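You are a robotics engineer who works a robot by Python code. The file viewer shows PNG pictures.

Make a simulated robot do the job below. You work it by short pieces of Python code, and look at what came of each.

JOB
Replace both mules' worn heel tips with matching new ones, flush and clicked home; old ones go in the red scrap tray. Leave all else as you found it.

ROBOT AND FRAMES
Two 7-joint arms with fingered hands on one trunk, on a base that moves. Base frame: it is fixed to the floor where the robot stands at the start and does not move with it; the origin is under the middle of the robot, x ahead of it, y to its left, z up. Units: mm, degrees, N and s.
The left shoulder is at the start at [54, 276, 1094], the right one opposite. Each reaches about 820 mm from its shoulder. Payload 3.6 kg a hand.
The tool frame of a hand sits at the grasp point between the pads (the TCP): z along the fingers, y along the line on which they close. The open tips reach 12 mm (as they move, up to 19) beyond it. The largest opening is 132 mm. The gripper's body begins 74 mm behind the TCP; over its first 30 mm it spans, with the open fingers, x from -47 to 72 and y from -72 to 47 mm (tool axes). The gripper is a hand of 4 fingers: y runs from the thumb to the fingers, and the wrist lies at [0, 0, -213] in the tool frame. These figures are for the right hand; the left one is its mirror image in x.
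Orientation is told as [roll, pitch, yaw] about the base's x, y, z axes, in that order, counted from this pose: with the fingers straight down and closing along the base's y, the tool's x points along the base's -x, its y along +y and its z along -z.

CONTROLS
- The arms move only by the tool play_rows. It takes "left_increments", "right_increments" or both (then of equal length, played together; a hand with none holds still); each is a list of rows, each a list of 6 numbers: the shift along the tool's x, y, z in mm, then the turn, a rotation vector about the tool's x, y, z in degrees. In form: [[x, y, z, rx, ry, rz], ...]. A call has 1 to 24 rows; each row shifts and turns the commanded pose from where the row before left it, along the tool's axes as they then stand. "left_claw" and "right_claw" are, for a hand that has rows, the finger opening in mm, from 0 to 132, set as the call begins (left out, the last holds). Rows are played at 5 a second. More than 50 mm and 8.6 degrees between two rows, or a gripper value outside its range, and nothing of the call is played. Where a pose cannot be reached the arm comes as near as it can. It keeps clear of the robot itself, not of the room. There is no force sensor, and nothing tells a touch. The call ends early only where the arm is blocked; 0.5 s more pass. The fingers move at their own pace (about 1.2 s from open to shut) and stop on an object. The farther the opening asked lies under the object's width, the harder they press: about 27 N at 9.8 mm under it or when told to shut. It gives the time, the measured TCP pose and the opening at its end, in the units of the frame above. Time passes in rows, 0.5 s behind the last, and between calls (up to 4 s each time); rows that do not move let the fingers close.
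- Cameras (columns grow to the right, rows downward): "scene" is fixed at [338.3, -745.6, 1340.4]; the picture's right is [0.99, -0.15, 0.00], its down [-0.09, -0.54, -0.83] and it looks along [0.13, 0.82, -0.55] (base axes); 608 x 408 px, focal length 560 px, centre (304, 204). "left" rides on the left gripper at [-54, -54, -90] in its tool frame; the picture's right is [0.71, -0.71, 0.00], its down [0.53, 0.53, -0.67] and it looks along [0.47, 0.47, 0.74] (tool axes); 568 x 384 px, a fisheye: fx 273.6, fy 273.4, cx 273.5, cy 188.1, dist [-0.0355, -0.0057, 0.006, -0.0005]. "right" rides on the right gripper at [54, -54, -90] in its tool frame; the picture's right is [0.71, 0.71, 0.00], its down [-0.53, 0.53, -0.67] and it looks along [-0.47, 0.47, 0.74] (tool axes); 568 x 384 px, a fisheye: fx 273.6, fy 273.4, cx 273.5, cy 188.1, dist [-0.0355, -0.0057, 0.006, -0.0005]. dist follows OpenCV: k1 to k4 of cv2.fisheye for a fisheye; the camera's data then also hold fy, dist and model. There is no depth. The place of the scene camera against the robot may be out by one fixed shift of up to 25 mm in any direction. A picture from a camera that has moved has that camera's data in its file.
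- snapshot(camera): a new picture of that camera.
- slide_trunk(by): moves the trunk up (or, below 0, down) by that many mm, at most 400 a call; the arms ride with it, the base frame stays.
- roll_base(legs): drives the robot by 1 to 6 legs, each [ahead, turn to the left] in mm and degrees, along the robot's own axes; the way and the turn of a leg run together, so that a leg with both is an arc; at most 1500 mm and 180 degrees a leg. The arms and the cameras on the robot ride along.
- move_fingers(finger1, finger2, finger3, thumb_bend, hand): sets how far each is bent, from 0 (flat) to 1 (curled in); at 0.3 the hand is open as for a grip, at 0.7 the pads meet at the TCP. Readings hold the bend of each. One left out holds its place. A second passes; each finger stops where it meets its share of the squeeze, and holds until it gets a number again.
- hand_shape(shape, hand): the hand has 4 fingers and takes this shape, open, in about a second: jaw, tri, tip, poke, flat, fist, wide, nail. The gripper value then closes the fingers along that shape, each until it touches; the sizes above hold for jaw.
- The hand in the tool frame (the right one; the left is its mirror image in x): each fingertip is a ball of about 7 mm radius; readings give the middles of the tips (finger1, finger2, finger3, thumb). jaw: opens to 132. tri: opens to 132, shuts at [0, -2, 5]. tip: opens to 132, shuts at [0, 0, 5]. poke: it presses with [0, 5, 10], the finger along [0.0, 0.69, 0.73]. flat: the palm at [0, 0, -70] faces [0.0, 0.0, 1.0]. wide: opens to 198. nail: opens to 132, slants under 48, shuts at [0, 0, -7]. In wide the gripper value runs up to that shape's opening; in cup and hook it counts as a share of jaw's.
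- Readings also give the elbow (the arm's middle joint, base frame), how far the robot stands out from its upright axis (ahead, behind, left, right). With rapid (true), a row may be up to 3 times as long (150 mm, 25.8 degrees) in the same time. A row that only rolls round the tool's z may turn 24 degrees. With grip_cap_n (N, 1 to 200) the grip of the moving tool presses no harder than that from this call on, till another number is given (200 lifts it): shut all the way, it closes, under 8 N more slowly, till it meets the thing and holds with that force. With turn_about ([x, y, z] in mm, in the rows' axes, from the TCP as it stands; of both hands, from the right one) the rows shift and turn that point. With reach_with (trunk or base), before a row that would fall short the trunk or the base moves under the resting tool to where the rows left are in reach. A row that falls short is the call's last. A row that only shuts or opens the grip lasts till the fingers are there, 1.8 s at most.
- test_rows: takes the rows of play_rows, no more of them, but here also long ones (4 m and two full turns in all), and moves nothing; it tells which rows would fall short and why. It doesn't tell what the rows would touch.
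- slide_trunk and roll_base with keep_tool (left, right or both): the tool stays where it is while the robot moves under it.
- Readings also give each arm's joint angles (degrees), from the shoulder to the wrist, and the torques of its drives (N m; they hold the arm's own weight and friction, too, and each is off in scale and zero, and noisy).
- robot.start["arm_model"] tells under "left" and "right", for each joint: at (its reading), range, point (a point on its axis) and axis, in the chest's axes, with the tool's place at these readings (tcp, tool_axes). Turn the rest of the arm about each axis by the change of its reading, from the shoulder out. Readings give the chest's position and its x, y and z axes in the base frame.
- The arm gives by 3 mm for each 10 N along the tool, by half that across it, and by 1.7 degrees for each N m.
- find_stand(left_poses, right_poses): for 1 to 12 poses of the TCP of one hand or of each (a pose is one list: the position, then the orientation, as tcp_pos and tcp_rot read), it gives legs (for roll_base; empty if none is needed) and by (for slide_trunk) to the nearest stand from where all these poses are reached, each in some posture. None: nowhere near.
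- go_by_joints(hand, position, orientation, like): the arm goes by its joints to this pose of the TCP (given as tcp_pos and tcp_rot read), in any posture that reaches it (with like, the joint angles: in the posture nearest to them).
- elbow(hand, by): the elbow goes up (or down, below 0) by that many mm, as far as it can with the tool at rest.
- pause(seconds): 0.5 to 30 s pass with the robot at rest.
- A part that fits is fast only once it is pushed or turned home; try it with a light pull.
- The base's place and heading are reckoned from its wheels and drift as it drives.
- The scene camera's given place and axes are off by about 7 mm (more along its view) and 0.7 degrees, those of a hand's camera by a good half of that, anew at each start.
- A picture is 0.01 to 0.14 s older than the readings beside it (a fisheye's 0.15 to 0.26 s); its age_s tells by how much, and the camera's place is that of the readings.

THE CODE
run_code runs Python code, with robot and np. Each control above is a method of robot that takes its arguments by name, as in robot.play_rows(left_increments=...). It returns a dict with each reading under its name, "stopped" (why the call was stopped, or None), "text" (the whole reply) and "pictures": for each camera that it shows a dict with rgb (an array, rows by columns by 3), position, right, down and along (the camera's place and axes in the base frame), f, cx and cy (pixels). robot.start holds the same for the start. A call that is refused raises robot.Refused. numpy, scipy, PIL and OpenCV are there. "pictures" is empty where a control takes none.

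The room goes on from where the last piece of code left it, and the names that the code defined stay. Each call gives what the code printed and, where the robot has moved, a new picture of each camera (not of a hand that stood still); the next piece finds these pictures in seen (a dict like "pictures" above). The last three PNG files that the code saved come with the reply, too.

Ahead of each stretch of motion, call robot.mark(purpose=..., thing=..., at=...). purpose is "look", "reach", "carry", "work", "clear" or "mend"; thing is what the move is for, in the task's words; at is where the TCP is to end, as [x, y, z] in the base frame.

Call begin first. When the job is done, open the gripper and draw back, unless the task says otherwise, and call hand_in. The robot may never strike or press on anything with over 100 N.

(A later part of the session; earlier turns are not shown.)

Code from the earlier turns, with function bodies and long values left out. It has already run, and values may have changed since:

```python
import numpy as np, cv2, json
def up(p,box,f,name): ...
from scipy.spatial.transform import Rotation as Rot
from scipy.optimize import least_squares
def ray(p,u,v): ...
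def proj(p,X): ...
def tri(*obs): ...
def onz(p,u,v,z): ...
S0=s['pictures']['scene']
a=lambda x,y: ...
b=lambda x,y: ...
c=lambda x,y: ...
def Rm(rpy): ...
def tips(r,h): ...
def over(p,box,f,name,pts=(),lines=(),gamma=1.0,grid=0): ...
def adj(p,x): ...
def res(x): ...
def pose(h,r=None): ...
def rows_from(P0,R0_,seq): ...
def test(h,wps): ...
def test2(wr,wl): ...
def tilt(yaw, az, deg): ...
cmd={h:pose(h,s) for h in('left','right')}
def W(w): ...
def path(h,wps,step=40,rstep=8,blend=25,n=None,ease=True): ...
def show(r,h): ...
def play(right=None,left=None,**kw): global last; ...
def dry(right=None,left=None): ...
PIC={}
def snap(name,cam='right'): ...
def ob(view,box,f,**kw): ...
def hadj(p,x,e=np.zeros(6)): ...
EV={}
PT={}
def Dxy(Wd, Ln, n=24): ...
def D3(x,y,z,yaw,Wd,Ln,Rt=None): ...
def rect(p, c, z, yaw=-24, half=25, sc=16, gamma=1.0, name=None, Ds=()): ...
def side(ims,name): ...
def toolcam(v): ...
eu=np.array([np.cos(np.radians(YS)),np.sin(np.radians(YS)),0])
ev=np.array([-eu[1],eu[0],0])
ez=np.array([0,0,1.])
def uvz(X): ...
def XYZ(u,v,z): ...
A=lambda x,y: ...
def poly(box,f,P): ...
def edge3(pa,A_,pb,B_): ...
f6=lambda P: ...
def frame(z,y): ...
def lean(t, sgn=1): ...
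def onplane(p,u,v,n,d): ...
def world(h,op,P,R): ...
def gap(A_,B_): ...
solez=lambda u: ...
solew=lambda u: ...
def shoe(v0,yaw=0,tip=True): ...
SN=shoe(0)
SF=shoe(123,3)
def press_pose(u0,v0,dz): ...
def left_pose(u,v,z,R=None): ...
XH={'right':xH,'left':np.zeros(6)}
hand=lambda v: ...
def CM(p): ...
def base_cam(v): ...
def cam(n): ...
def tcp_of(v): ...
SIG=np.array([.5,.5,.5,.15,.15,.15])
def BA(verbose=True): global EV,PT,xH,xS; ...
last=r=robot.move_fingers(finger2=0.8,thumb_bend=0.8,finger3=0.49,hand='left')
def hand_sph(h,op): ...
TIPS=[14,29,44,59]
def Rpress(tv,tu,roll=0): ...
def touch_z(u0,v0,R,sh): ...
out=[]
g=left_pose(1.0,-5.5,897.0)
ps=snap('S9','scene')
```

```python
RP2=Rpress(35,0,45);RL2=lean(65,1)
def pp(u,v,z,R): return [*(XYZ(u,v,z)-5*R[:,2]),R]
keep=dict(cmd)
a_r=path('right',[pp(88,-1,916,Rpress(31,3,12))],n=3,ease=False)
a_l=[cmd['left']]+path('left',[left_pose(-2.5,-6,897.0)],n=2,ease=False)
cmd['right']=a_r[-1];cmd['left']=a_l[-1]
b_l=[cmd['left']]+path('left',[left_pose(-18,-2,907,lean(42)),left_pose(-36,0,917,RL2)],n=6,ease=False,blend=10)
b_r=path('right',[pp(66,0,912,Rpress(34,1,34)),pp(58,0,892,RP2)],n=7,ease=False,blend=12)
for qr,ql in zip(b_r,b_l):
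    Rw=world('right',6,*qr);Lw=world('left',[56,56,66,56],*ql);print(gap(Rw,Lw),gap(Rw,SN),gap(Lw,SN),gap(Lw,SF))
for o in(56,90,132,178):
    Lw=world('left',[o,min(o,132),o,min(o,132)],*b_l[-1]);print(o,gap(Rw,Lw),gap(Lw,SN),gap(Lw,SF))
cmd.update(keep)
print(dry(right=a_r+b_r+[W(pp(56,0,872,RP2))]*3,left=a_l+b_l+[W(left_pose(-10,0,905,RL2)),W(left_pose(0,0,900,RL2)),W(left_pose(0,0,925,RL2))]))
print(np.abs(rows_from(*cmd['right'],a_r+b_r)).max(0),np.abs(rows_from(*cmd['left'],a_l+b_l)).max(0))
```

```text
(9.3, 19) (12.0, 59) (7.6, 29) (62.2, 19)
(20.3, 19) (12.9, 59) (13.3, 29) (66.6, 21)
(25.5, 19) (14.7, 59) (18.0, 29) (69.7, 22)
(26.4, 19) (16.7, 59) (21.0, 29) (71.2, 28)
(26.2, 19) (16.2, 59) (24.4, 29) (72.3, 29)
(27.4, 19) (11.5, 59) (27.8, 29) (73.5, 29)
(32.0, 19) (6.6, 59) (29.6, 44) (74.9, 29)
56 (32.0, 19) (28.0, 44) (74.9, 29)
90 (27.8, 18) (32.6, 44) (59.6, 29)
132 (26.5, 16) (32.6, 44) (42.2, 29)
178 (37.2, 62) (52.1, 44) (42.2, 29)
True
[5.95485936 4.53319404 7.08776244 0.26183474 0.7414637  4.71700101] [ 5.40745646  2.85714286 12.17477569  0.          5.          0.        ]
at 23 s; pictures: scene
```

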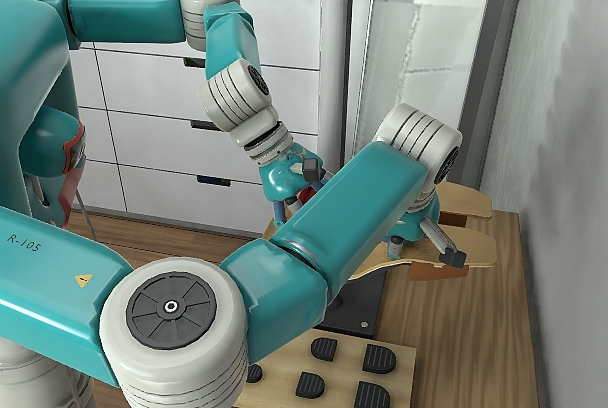

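```python
robot.mark(purpose='mend',thing="near mule",at=list(map(float,a_l[-1][0])))
r=play(right=a_r,left=a_l)
b_r+=[W(pp(56,0,z,RP2)) for z in(885,879,874,870)]
robot.mark(purpose='mend',thing="near mule, to hold it close to the heel",at=list(map(float,b_r[-1][0])))
r=play(right=b_r,left=b_l,left_claw=60)
last=r=robot.hand_shape(shape='tip',hand='left');show(r,['left','right'])
print([uvz(t) for t in tips(last,'right')])
pl=snap('L6','left');pr=snap('v9');ps=snap('S10','scene')
over(cam('L6'),(130,0,400,240),4,'a.png',lines=[D3(*XYZ(-.5,.5,904.8),-24,30,30),D3(*XYZ(-.5,.5,897.2),-24,30,30)],gamma=.7)
```

```text
t 24.0 stopped None
right pos [572.7, -167.2, 923.3] rot [9.5, -29.7, 52.0] open 6.7 cmd [ 572.4 -168.4  920.3]
  tips [[10.2, -0.4, 7.0], [0.6, 8.8, 4.7], [-10.8, -0.2, 5.6], [-0.2, -12.1, 6.3]] bend [0.68, 0.69, 0.68, 0.68]
  q [71.8, 51.7, -50.7, 84.7, -85.0, 73.9, 79.4] tq [10.77, 6.18, 5.09, 0.37, 0.04, -0.29, -0.01] elbow [311.6, -450.5, 1051.7]
left pos [486.4, -134.2, 904.8] rot [0.2, -34.7, -24.2] open 21.7 cmd [ 486.  -132.6  901.1]
  tips [[-35.8, -0.1, 3.9], [-0.1, 27.0, 6.7], [40.7, -0.1, 5.3], [0.7, -11.4, 6.5]] bend [0.53, 0.58, 0.49, 0.67]
  q [97.6, 11.2, -77.3, 85.1, -121.4, 74.5, -15.1] tq [10.69, 4.09, 5.48, -0.12, -0.34, -0.2, -0.04] elbow [359.6, 203.1, 1104.0]
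t 26.7 stopped None
right pos [541.3, -153.4, 879.9] rot [26.2, -24.3, 15.6] open 5.8 cmd [ 543.3 -154.7  874.1]
  tips [[10.2, -0.4, 7.0], [0.6, 8.8, 4.7], [-10.8, -0.2, 5.6], [-0.3, -5.9, 3.8]] bend [0.68, 0.69, 0.68, 0.68]
  q [63.8, 54.8, -51.7, 97.5, -91.7, 63.2, 119.0] tq [7.03, 7.22, 2.33, -1.07, -1.03, 0.21, 0.03] elbow [291.8, -474.2, 1023.5]
left pos [454.3, -112.4, 921.4] rot [0.3, -64.9, -24.4] open 60.0 cmd [ 456.3 -112.8  919.1]
  tips [[-37.7, 0.2, 4.7], [-0.1, 37.3, 5.2], [37.5, -0.5, 4.3], [0.1, -37.7, 5.7]] bend [0.52, 0.52, 0.52, 0.52]
  q [94.2, 15.4, -88.0, 110.2, -161.0, 83.7, 12.7] tq [10.15, 2.41, 5.8, -0.14, -0.83, 0.07, -0.02] elbow [365.4, 231.1, 1085.4]
t 27.6 stopped None
left pos [454.2, -112.4, 921.5] rot [0.3, -64.9, -24.4] open 131.5 cmd [ 456.3 -112.8  919.1]
  tips [[-94.1, 0.6, -7.6], [0.1, 72.0, 6.2], [94.3, 0.4, -7.6], [1.1, -72.0, 6.5]] bend [0.07, 0.3, 0.07, 0.31]
  q [94.2, 15.4, -88.0, 110.2, -161.0, 83.7, 12.7] tq [10.29, 3.16, 5.34, -0.03, -0.87, 0.05, 0.0] elbow [365.4, 231.1, 1085.4]
right pos [541.1, -152.9, 880.9] rot [26.4, -24.3, 15.6] open 5.9 cmd [ 543.3 -154.7  874.1]
  tips [[10.2, -0.4, 7.0], [0.6, 8.8, 4.7], [-10.8, -0.2, 5.6], [-0.1, -6.6, 4.0]] bend [0.68, 0.69, 0.68, 0.68]
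  q [63.9, 54.8, -51.7, 97.6, -91.7, 63.1, 118.9] tq [6.15, 7.67, 2.66, -1.68, -1.05, 0.2, -0.04] elbow [291.8, -474.2, 1023.5]
[array([ 46.4,  -4.2, 870.8]), array([ 46.6,   5.3, 880.4]), array([ 61. ,   7.3, 880.7]), array([ 58. ,  -3.5, 875. ])]
at 28 s; pictures: scene, right, left, a.png
```

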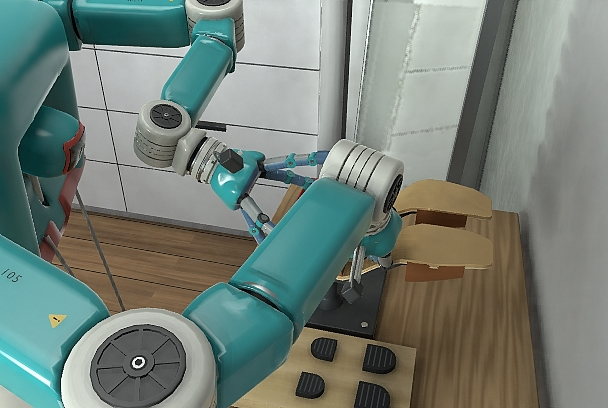

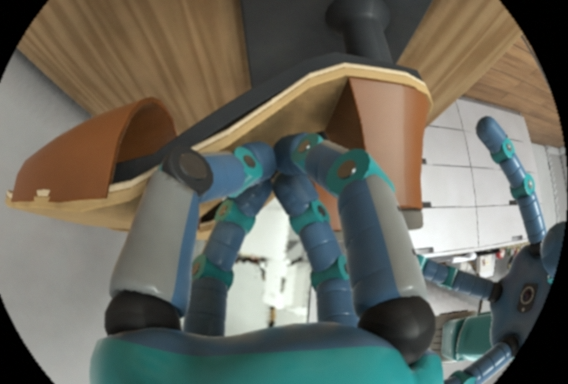

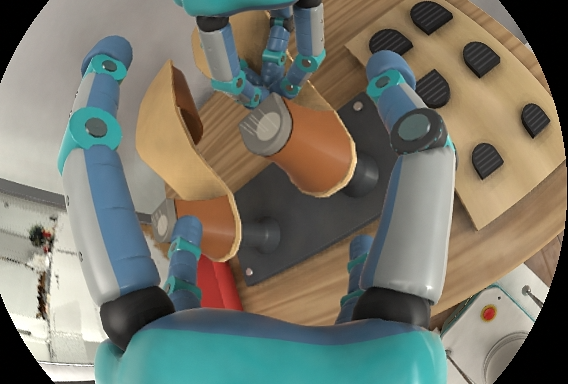

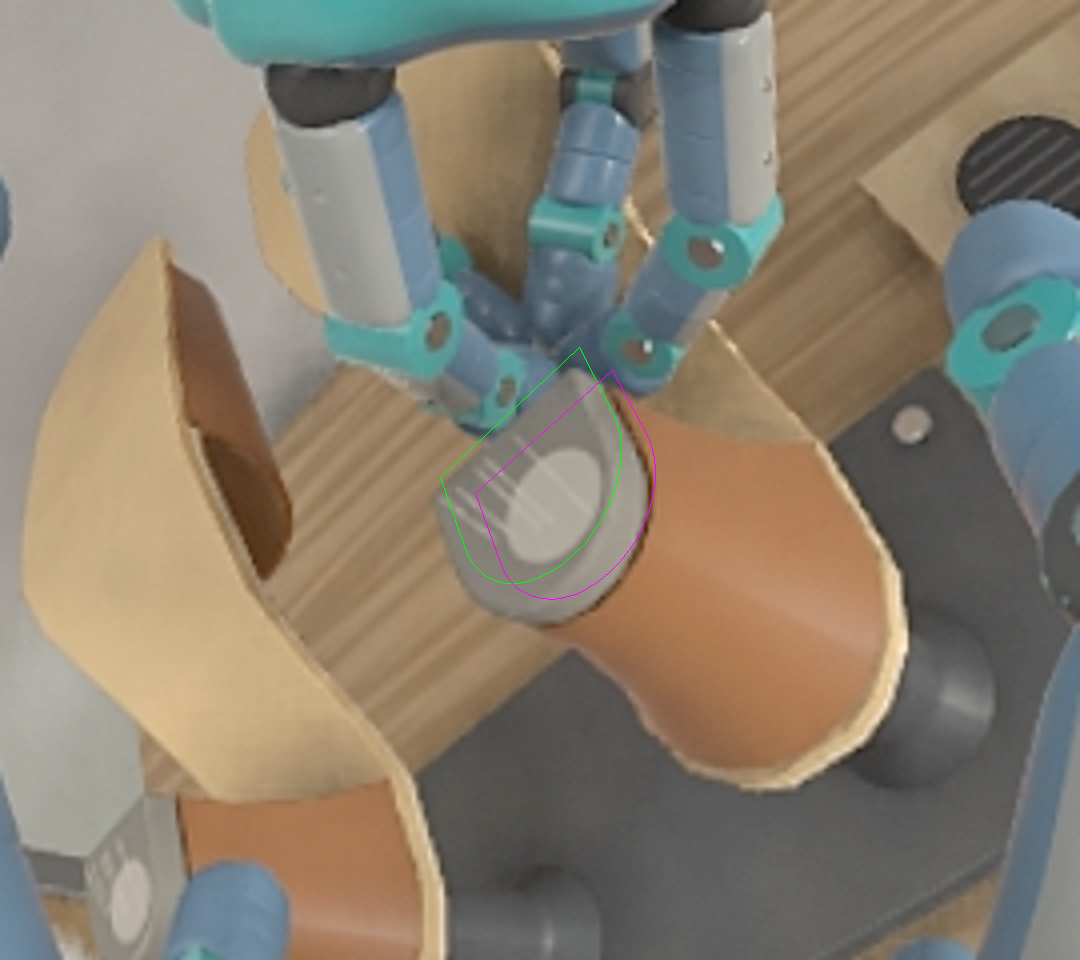

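```python
def resect(v,obs,verbose=True):
    # obs: name -> (u,v) in full-picture pixels; corrects this view's pose by known fixed points
    B=base_cam(v);X=np.array([PT[k] for k in obs]);UV=np.array(list(obs.values()))
    f=least_squares(lambda e:np.r_[((proj(hadj(B,XH[hand(v)],e),X)-UV)/.5).ravel(),e/SIG],np.zeros(6),loss='soft_l1',f_scale=2)
    EV[v]=f.x
    if verbose:print(v,'e',f.x.round(2),'res px',(f.fun[:-6]*.5).round(1))
def px(box,f,x,y): return (box[0]+x/f-.5,box[1]+y/f-.5)
over(cam('L6'),(330,0,568,240),4,'a.png',list(PT.values()))
over(cam('L6'),(225,80,315,170),10,'b.png')
over(cam('v9'),(330,40,470,250),5,'c.png',lines=[D3(*XYZ(-.5,.5,904.8),-24,30,30),D3(*XYZ(-.5,.5,897.2),-24,30,30)])
```

```text
at 28 s; pictures: a.png, b.png, c.png
```

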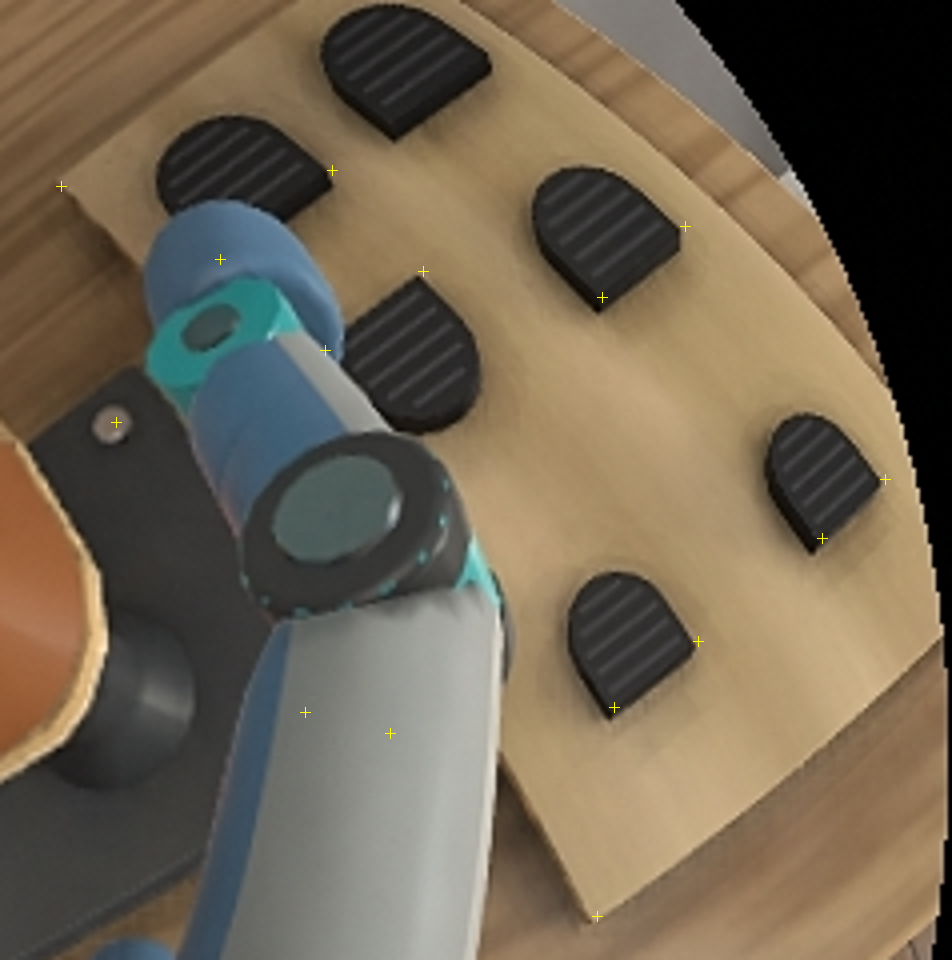

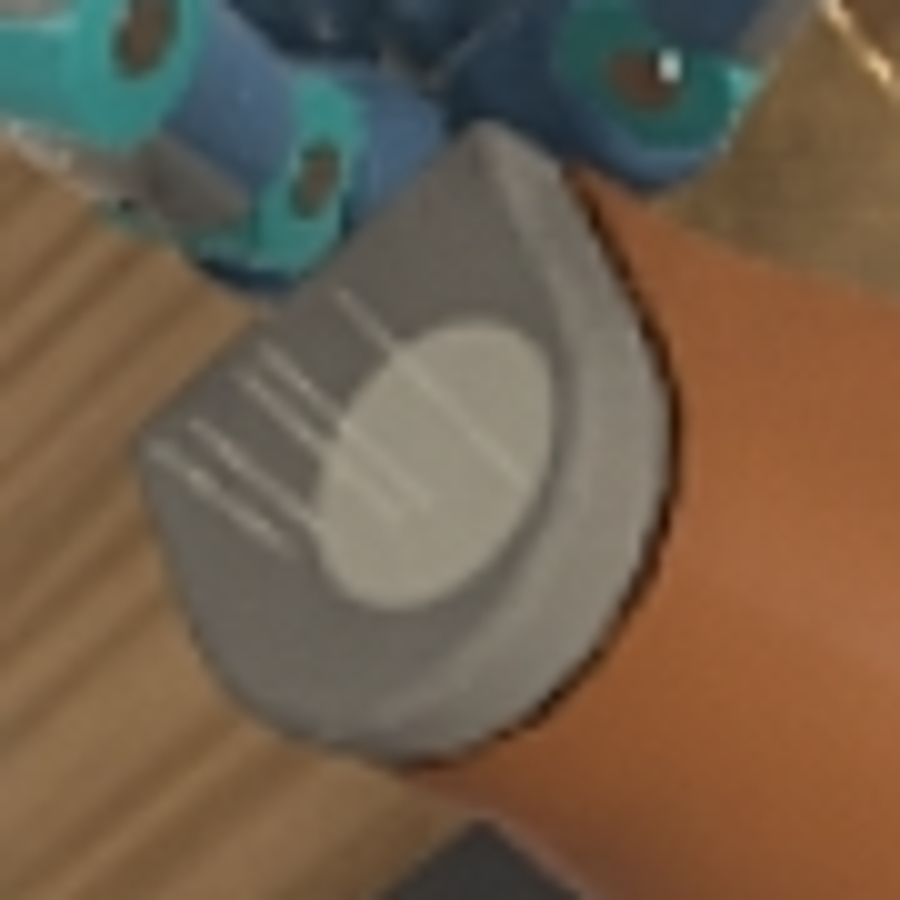

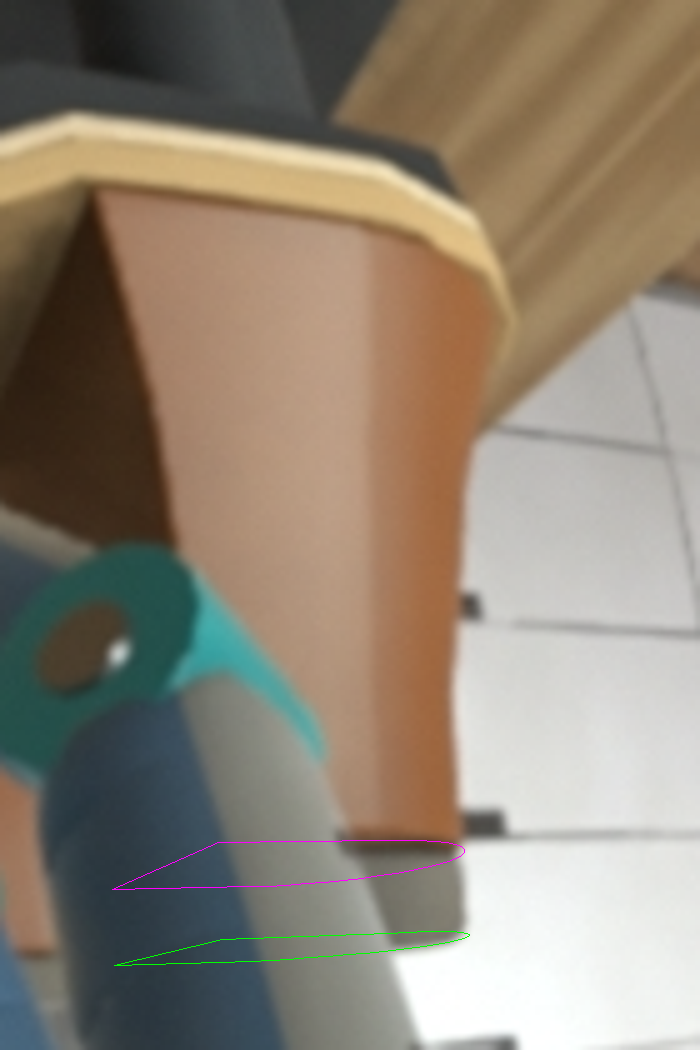

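```python
B_=(330,0)
resect('L6',{'sc2':px(B_,4,112,424),'bc2':px(B_,4,57,184),'m1b':px(B_,4,420,275),'bc1':px(B_,4,594,920),'s1b':px(B_,4,696,644),'s2b':px(B_,4,882,482),'m2b':px(B_,4,681,230),'sc4':(248.5,271.5)})
p=cam('L6')
for nm,q in(('spot',(435,465)),('tl',(133,448)),('tr',(482,120))): print(nm,uvz(onz(p,*px((225,80),10,*q),904.8)))
print('seam corner',uvz(onz(p,*px((225,80),10,562,165),897)))
print(uvz(tri((p,*px((130,0),4,128,897)),(cam('S'),*a(327,115)[1:]))[0]))
rect(p,XYZ(-2,2.5,0),904.8,sc=14,Ds=[(30,30)],name='a.png')
```

```text
L6 e [ 0.07 -0.43 -0.05 -0.1   0.11 -0.06] res px [ 0.1  0.2  0.4  1.1  0.1 -0.3 -0.1 -0.3 -0.3  0.1  0.1 -0.2  0.4 -0.4 -0.2 -0.2]
spot [ -6.4  -1.5 904.8]
tl [ 11.7  17.1 904.8]
tr [ 12.  -13.  904.8]
seam corner [ 13.  -13.1 897. ]
[ -4.6 119.3 904.7]
at 28 s; pictures: a.png
```

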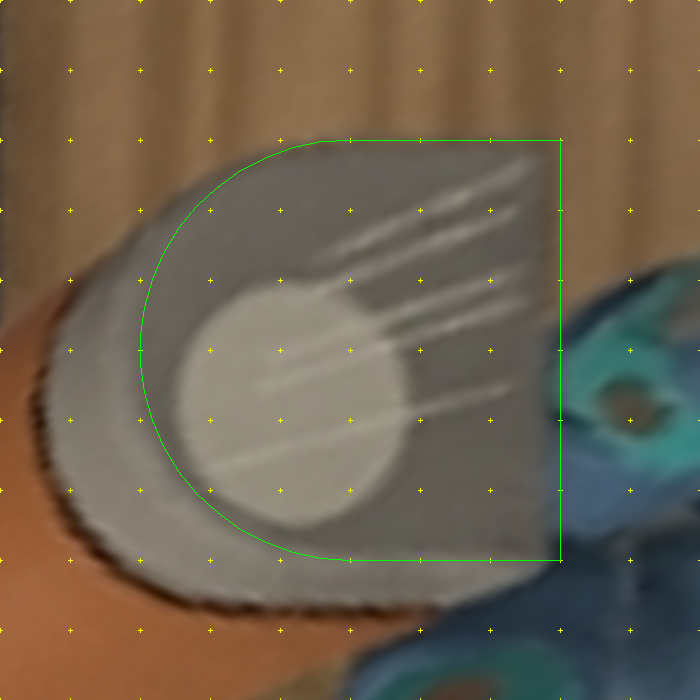

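```python
g=left_pose(0.5,2.8,899.6,RL2)
seq=path('left',[left_pose(-14,2.8,902,RL2),g],step=11,blend=8)
rs=path('right',[pp(56.5,0,866,RP2)],n=len(seq),ease=False)
Rw=world('right',6,*pose('right'))
print([(gap(world('left',[176,60,176,60],*q),Rw)[0],gap(world('left',[176,60,176,60],*q),SN)[0]) for q in seq])
assert dry(left=seq+[W(left_pose(0.5,2.8,925,RL2))],right=rs)
robot.mark(purpose='reach',thing="near mule's worn heel tip",at=list(map(float,g[:3])))
r=play(left=seq+[seq[-1]],right=rs,left_claw=44)
print([uvz(t) for t in tips(last,'left')])
pl=snap('L7','left');pr=snap('v10')
DD=[D3(*XYZ(-2.5,2.3,904.8),-24,30,30),D3(*XYZ(-2.5,2.3,897),-24,30,30)]
over(cam('L7'),(170,80,380,260),4,'a.png',tips(last,'left'),DD,gamma=.7)
over(cam('v10'),(350,150,500,290),6,'b.png',tips(last,'left'),DD)
```

```text
[(37.4, 28.8), (30.7, 21.3), (23.6, 16.0), (14.4, 13.2), (9.9, 12.7)]
t 29.9 stopped None
right pos [538.9, -151.8, 879.7] rot [26.6, -24.5, 15.4] open 6.5 cmd [ 543.7 -154.9  870.1]
  tips [[10.2, -0.4, 7.0], [0.6, 8.8, 4.7], [-10.8, -0.2, 5.6], [0.2, -9.2, 4.6]] bend [0.68, 0.69, 0.68, 0.68]
  q [63.6, 54.6, -51.8, 97.7, -92.0, 62.7, 119.2] tq [5.86, 8.41, 1.59, -2.13, -1.84, 0.57, 0.05] elbow [289.0, -474.2, 1024.6]
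left pos [488.0, -125.9, 903.4] rot [0.3, -64.9, -24.4] open 43.0 cmd [ 490.8 -125.1  901.7]
  tips [[-92.9, -0.2, -6.0], [0.5, 27.6, 4.9], [93.4, -0.1, -7.4], [0.2, -28.5, 4.5]] bend [0.07, 0.57, 0.07, 0.57]
  q [92.8, 13.9, -89.2, 101.4, -162.4, 76.5, 11.1] tq [10.84, 3.12, 5.8, -0.45, -0.85, 0.07, 0.04] elbow [362.2, 228.8, 1074.8]
[array([ 27.7,   0.5, 990.1]), array([ -1.9,  28.5, 900.9]), array([-52.5,   1.1, 822. ]), array([ -2.3, -27.6, 901.2])]
at 30 s; pictures: scene, left, a.png, b.png
```

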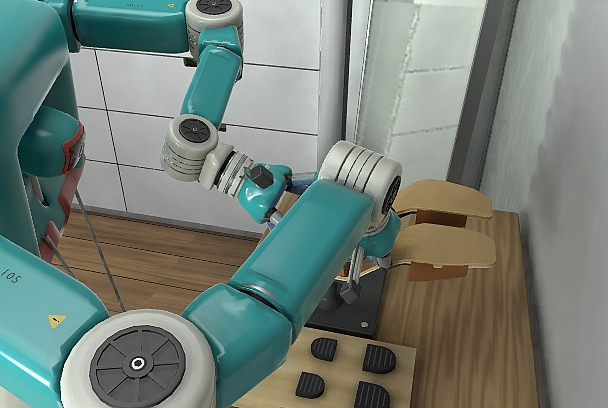

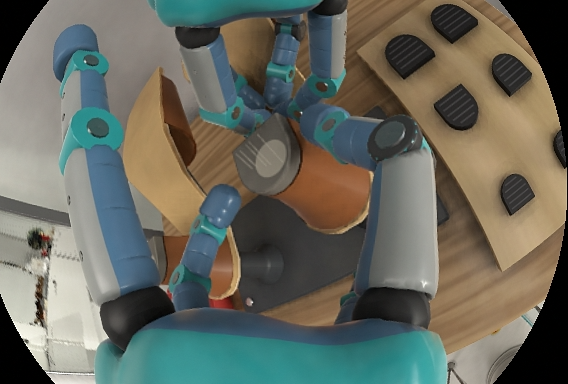

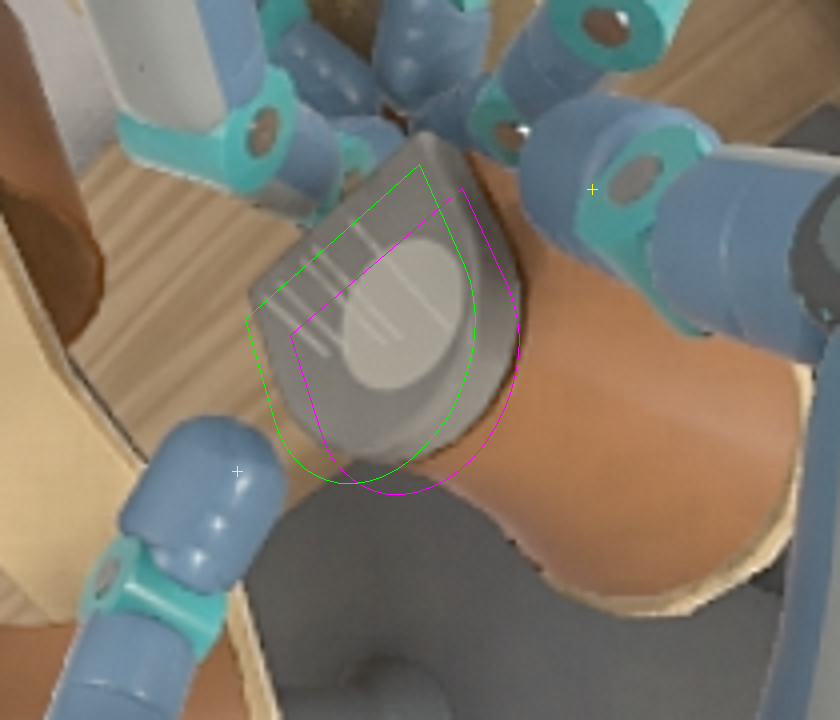

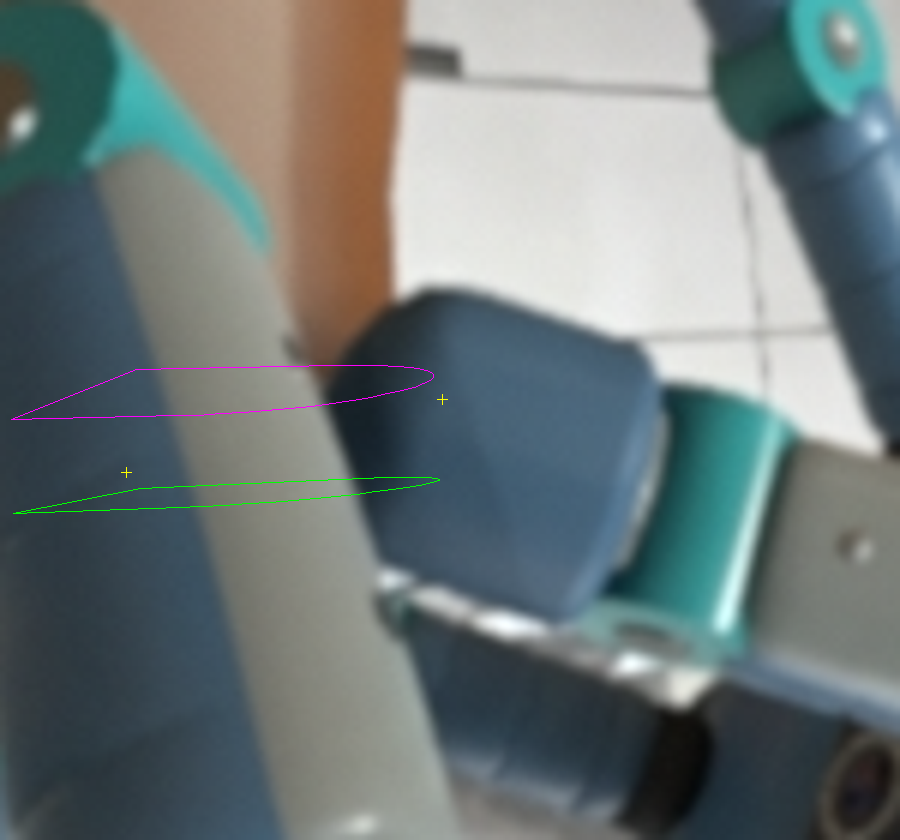

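```python
over(cam('L7'),(330,0,568,290),4,'a.png',list(PT.values()))
print(uvz(cam('v10')['position']),uvz(cam('L7')['position']))
p=cam('L7')
print('spot',uvz(onz(p,*px((170,80),4,405,314),904.8)))
side([over(cam('v9'),(330,40,500,290),4,None),over(cam('v10'),(330,40,500,290),4,None,gamma=.7)],'b.png')
over(p,(220,100,320,205),10,'c.png')
```

```text
[  51.  -113.4  910.6] [-67.1 -52.5 987.8]
spot [ -2.6  -4.  904.8]
at 30 s; pictures: a.png, b.png, c.png
```

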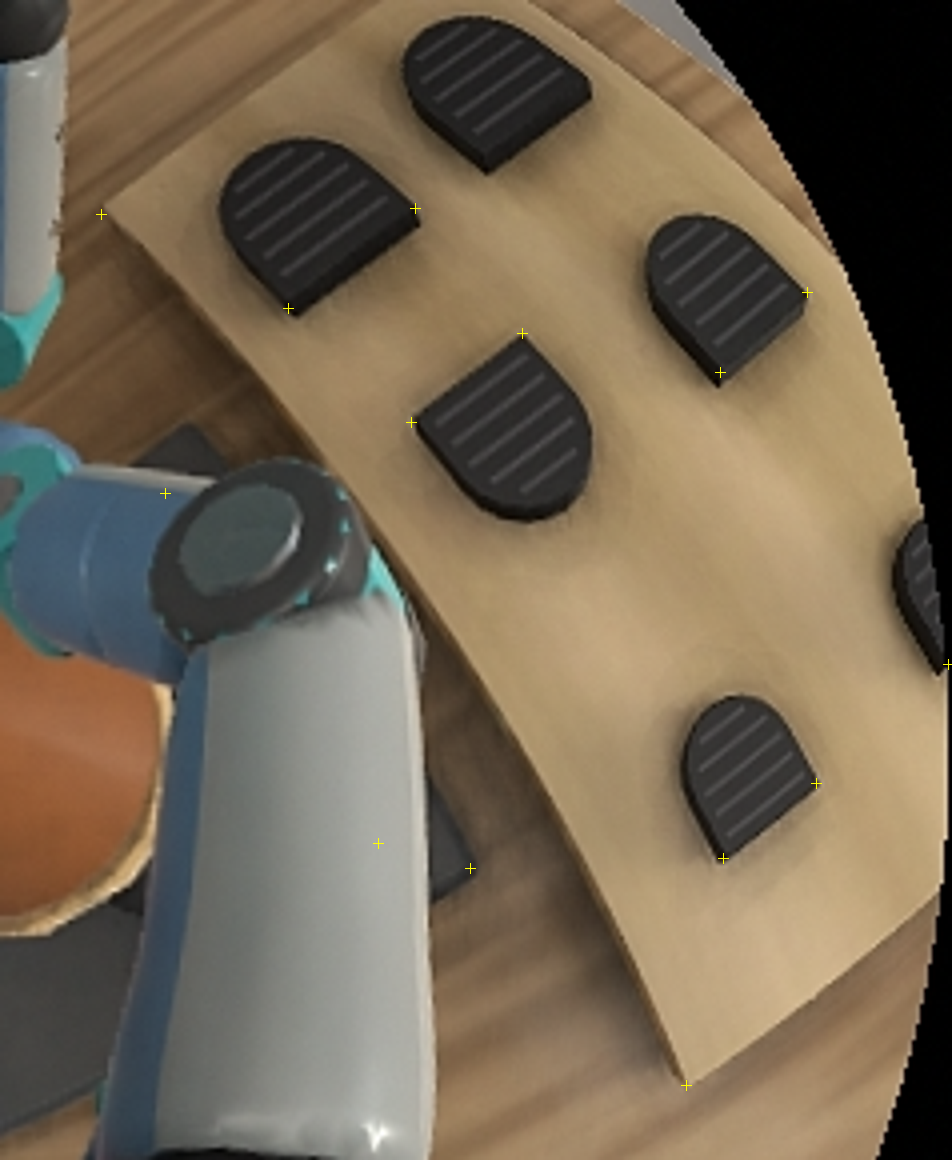

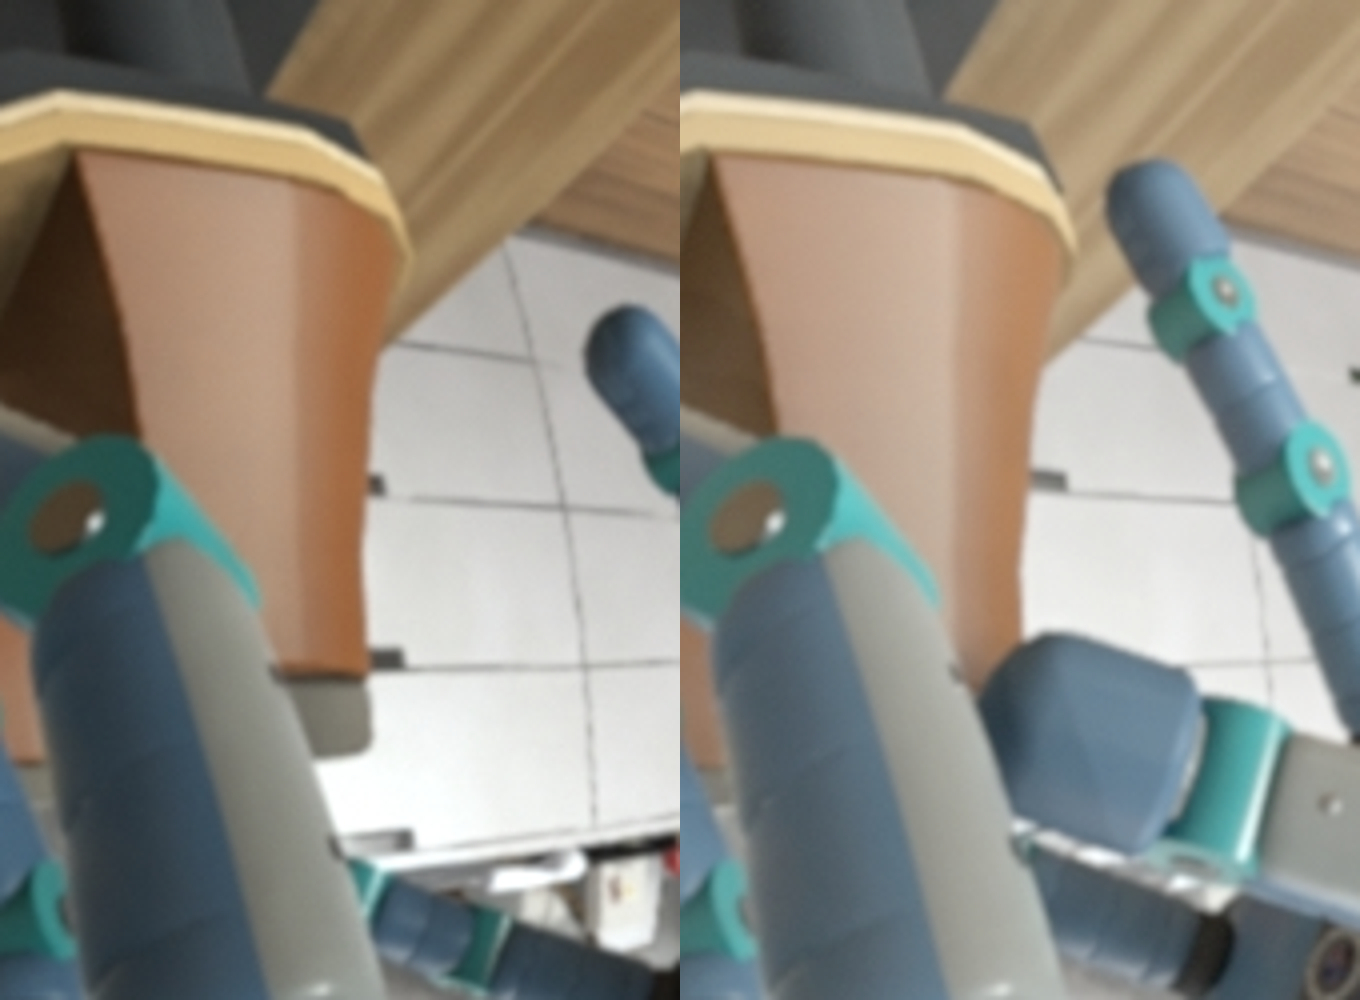

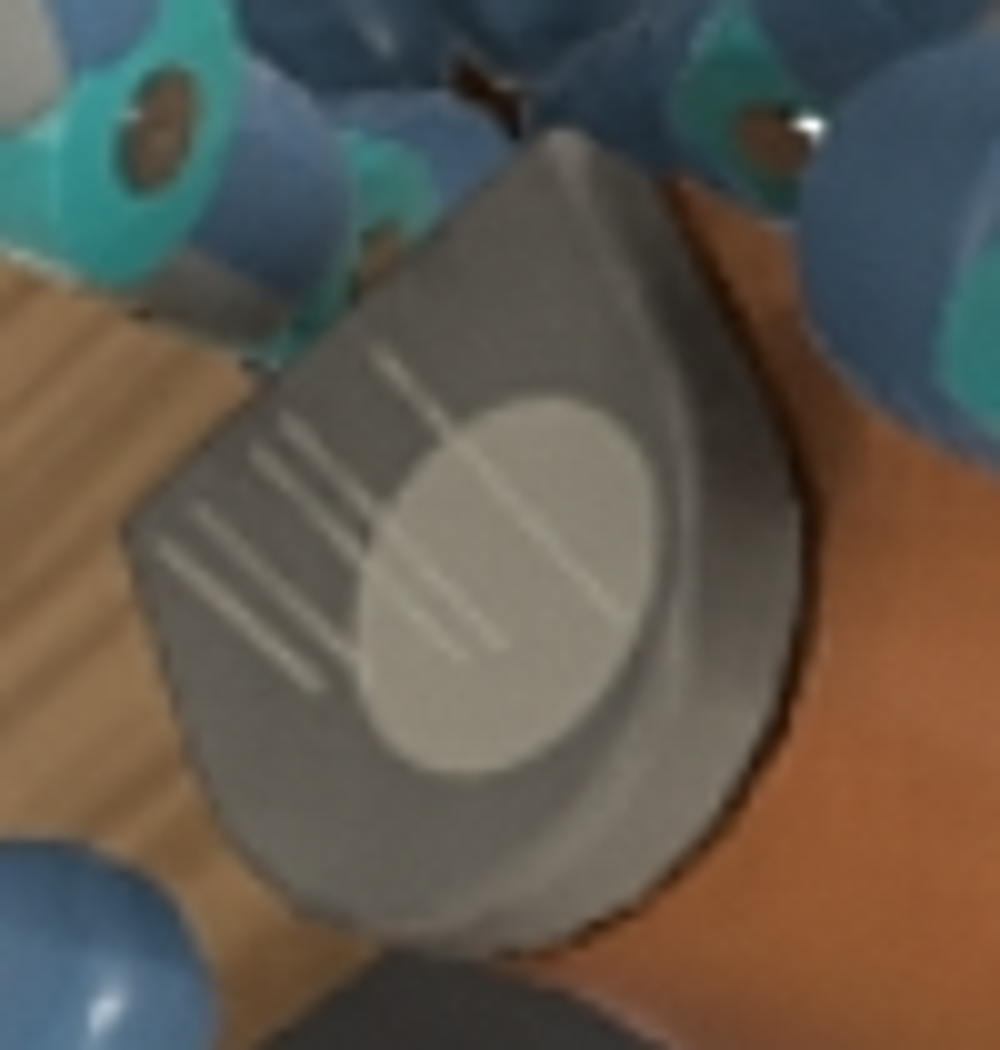

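```python
g=left_pose(4.3,2.5,900.0,RL2)
robot.mark(purpose='work',thing="near mule's worn heel tip",at=list(map(float,g[:3])))
r=play(left=[W(g)])
r=play(left=[W(g)],left_claw=10)
print([uvz(t) for t in tips(last,'left')]);show(r,['right'])
pl=snap('L8','left');pr=snap('v11')
DD=[D3(*XYZ(1.3,.3,904.8),-24,30,30),D3(*XYZ(1.3,.3,897),-24,30,30)]
over(cam('L8'),(170,80,380,260),5,'a.png',tips(last,'left'),DD,gamma=.7)
over(cam('v11'),(350,150,500,290),5,'b.png',tips(last,'left'),DD)
```

```text
t 31.1 stopped None
left pos [490.4, -126.2, 904.6] rot [0.3, -64.9, -24.5] open 43.0 cmd [ 494.1 -126.9  902.1]
  tips [[-92.5, 0.1, -5.3], [0.5, 27.6, 4.9], [89.5, 0.0, -3.9], [0.2, -28.5, 4.5]] bend [0.09, 0.57, 0.11, 0.57]
  q [92.9, 13.7, -89.1, 100.5, -162.3, 75.9, 10.8] tq [11.37, 3.55, 6.11, -0.23, -0.76, 0.04, -0.05] elbow [362.2, 224.2, 1073.1]
t 32.2 stopped None
left pos [492.7, -127.8, 902.7] rot [0.2, -64.9, -24.4] open 28.2 cmd [ 494.1 -126.9  902.1]
  tips [[-88.8, -0.5, -1.6], [0.5, 18.2, 5.0], [89.5, 0.0, -3.9], [-1.0, -20.0, 3.2]] bend [0.15, 0.63, 0.12, 0.61]
  q [92.9, 13.7, -89.2, 100.3, -162.3, 75.7, 10.7] tq [11.22, 2.19, 5.82, 0.71, -0.8, 0.08, 0.03] elbow [363.8, 222.7, 1074.3]
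[array([ 35.1,   0.4, 983.8]), array([  3.2,  19.3, 900.2]), array([-42.7,   1.4, 823.3]), array([  2.1, -18.9, 902.2])]
t 32.2 stopped None
right pos [539.0, -151.9, 879.9] rot [26.6, -24.5, 15.4] open 5.2 cmd [ 543.7 -154.9  870.1]
  tips [[10.2, -0.4, 7.0], [0.6, 8.8, 4.7], [-10.8, -0.2, 5.6], [0.3, -8.0, 5.0]] bend [0.68, 0.69, 0.68, 0.74]
  q [63.6, 54.7, -51.8, 97.7, -91.9, 62.7, 119.2] tq [5.64, 8.18, 1.69, -2.47, -1.94, 0.51, 0.0] elbow [289.0, -474.2, 1024.6]
at 32 s; pictures: scene, left, a.png, b.png
```

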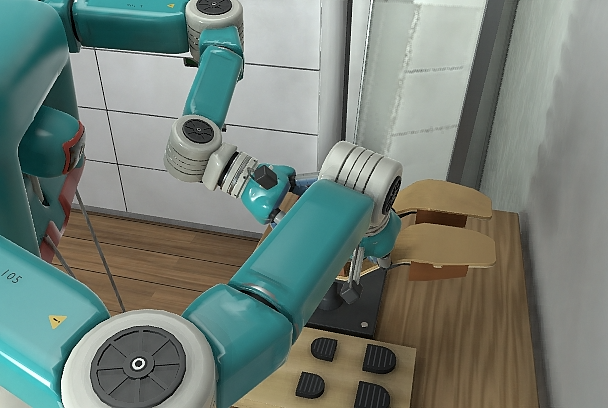

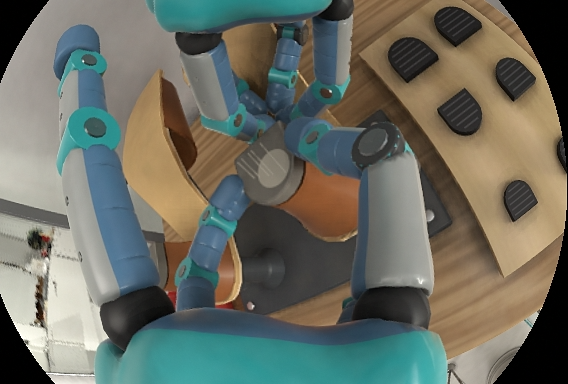

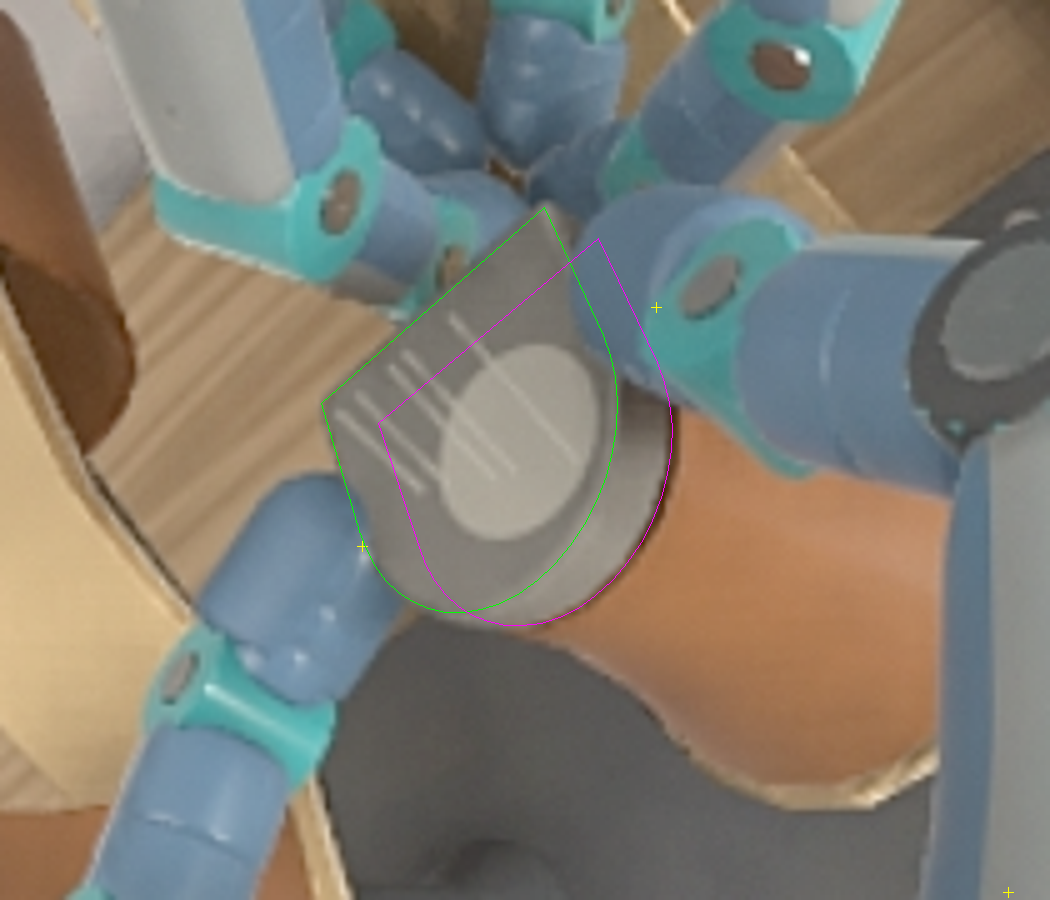

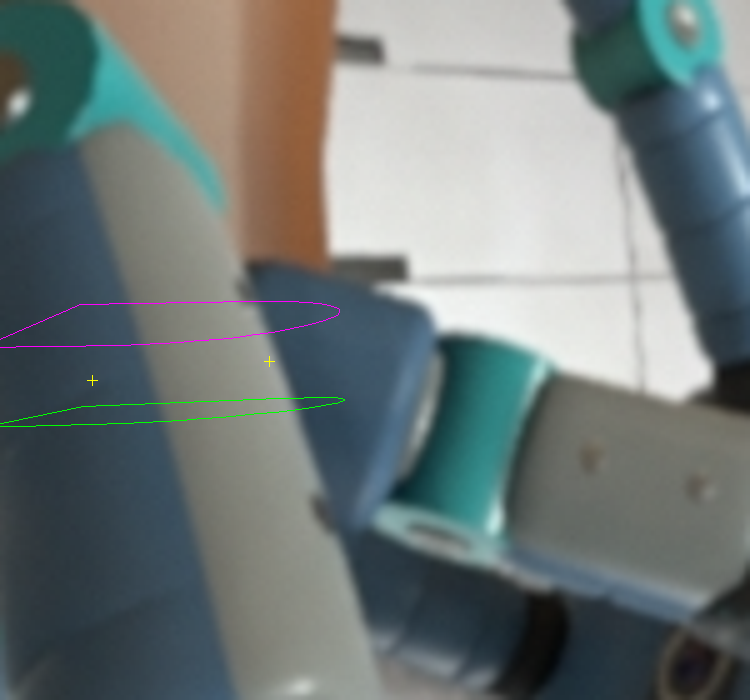

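```python
g=left_pose(3.5,2.5,922.0,RL2)
robot.mark(purpose='work',thing="near mule's worn heel tip",at=list(map(float,g[:3])))
r=play(left=path('left',[g],n=7,ease=False));show(r,['right'])
print([uvz(t) for t in tips(last,'left')])
pl=snap('L9','left');pr=snap('v12')
over(cam('L9'),(170,80,380,260),5,'a.png',gamma=.7)
over(cam('v12'),(330,40,520,330),4,'b.png')
```

```text
t 34.1 stopped None
left pos [492.0, -126.9, 926.1] rot [0.3, -65.0, -24.4] open 15.1 cmd [ 493.4 -126.6  924.1]
  tips [[-75.8, -0.2, 3.7], [0.0, 2.0, -3.5], [79.8, -0.5, 1.6], [-0.3, -7.3, 0.1]] bend [0.27, 0.75, 0.23, 0.82]
  q [94.9, 14.8, -87.0, 101.7, -159.6, 76.6, 9.3] tq [11.19, 2.95, 5.95, -0.28, -0.98, -0.01, 0.1] elbow [361.3, 226.0, 1088.3]
t 34.1 stopped None
right pos [540.4, -151.5, 880.6] rot [26.3, -24.5, 15.4] open 6.4 cmd [ 543.7 -154.9  870.1]
  tips [[10.2, -0.4, 7.0], [0.6, 8.8, 4.7], [-10.8, -0.2, 5.6], [-0.1, -10.6, 5.1]] bend [0.68, 0.69, 0.68, 0.68]
  q [63.7, 54.7, -51.8, 97.9, -92.1, 62.8, 119.5] tq [5.36, 8.72, 1.2, -2.27, -2.02, 0.5, 0.04] elbow [291.6, -470.8, 1027.3]
[array([ 33.2,   1.2, 993.2]), array([ -5.3,   3.7, 927.6]), array([-34.4,   1.4, 853.1]), array([ -2. ,  -5.6, 926.3])]
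at 34 s; pictures: scene, left, a.png, b.png
```

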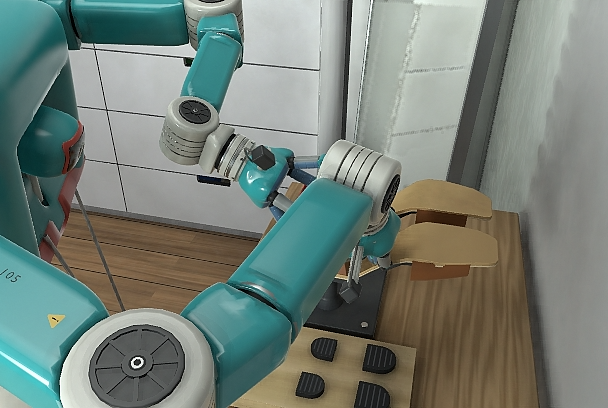

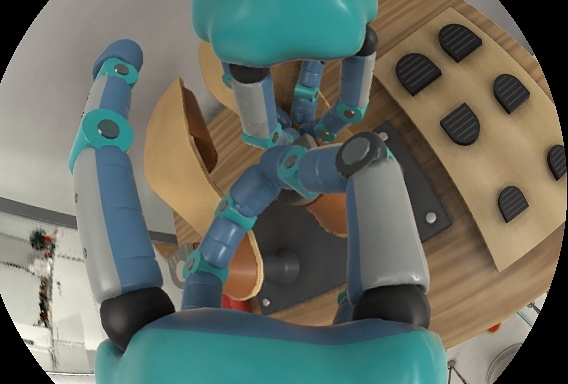

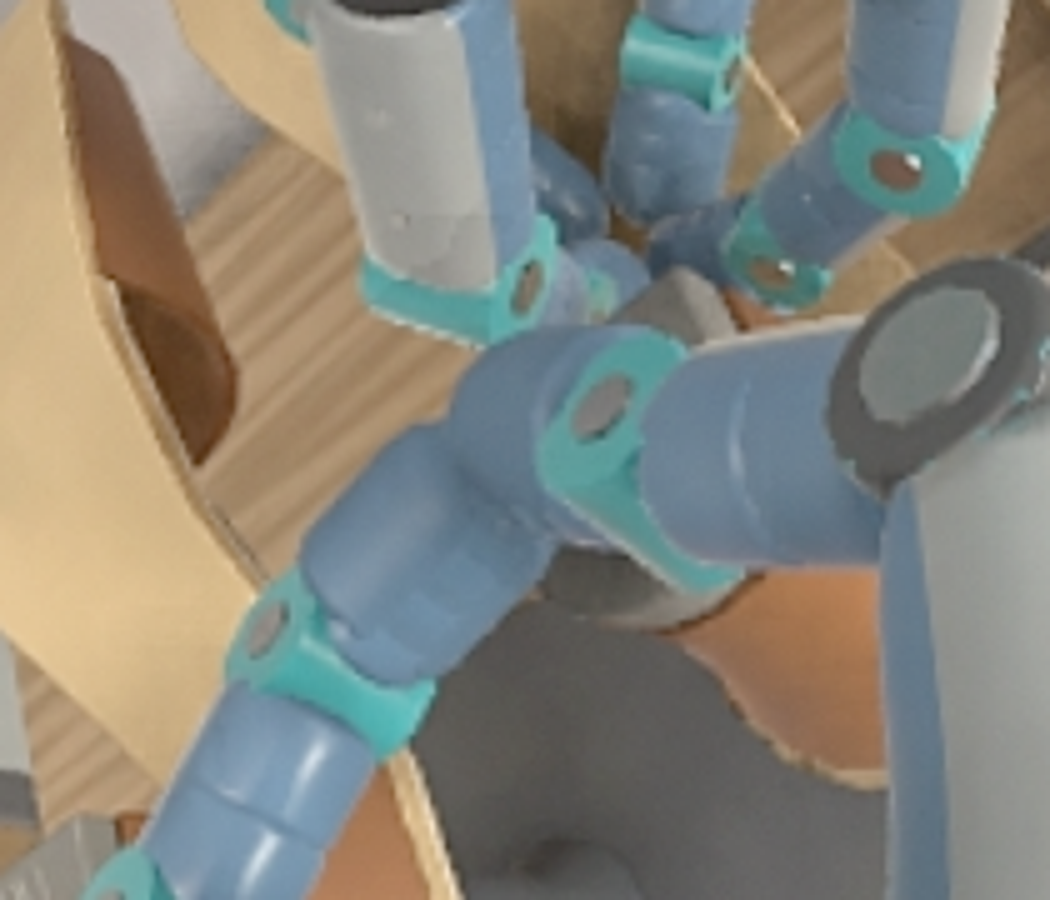

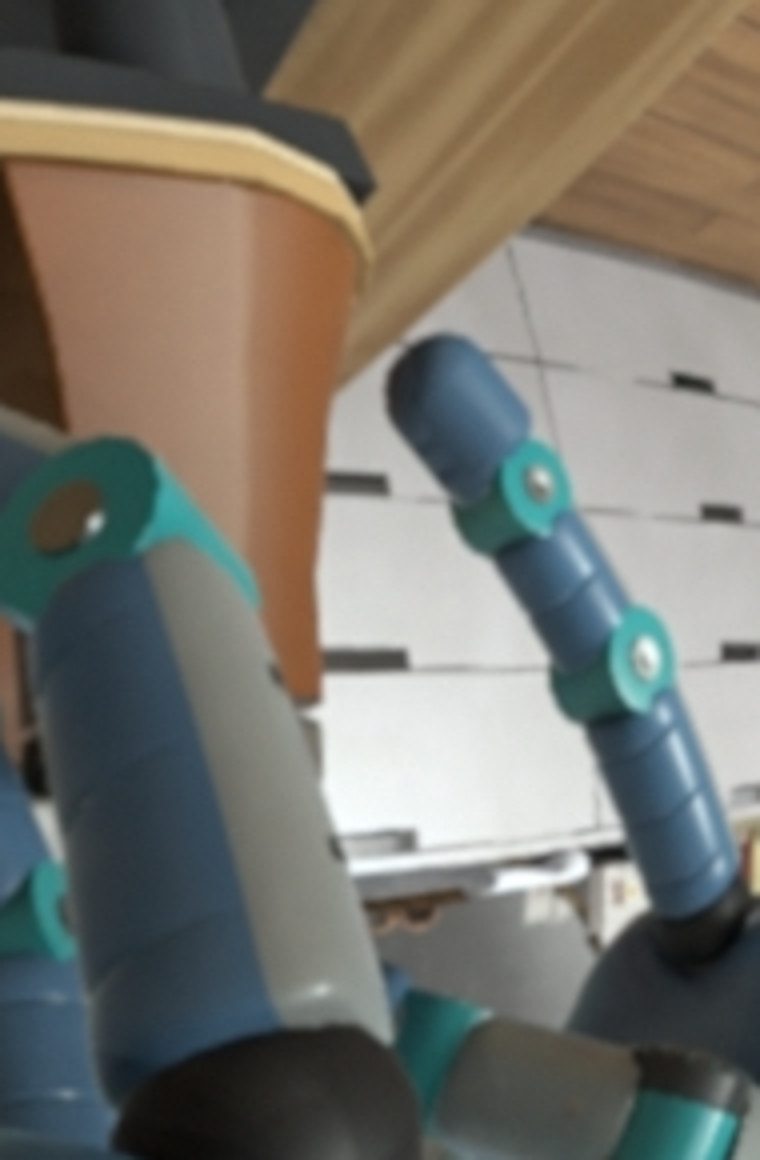

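```python
ps=snap('S12','scene')
DD=[D3(*XYZ(1.3,.3,904.8),-24,30,30),D3(*XYZ(1.3,.3,897),-24,30,30)]
side([over(cam('v9'),(385,190,435,245),12,None),over(cam('v12'),(385,190,435,245),12,None)],'a.png')
side([over(cam('v9'),(100,0,450,200),2,None),over(cam('v12'),(100,0,450,200),2,None)],'b.png')
side([over(S0,(340,190,510,310),4,None),over(ps,(340,190,510,310),4,None)],'c.png')
```

```text
at 34 s; pictures: a.png, b.png, c.png
```

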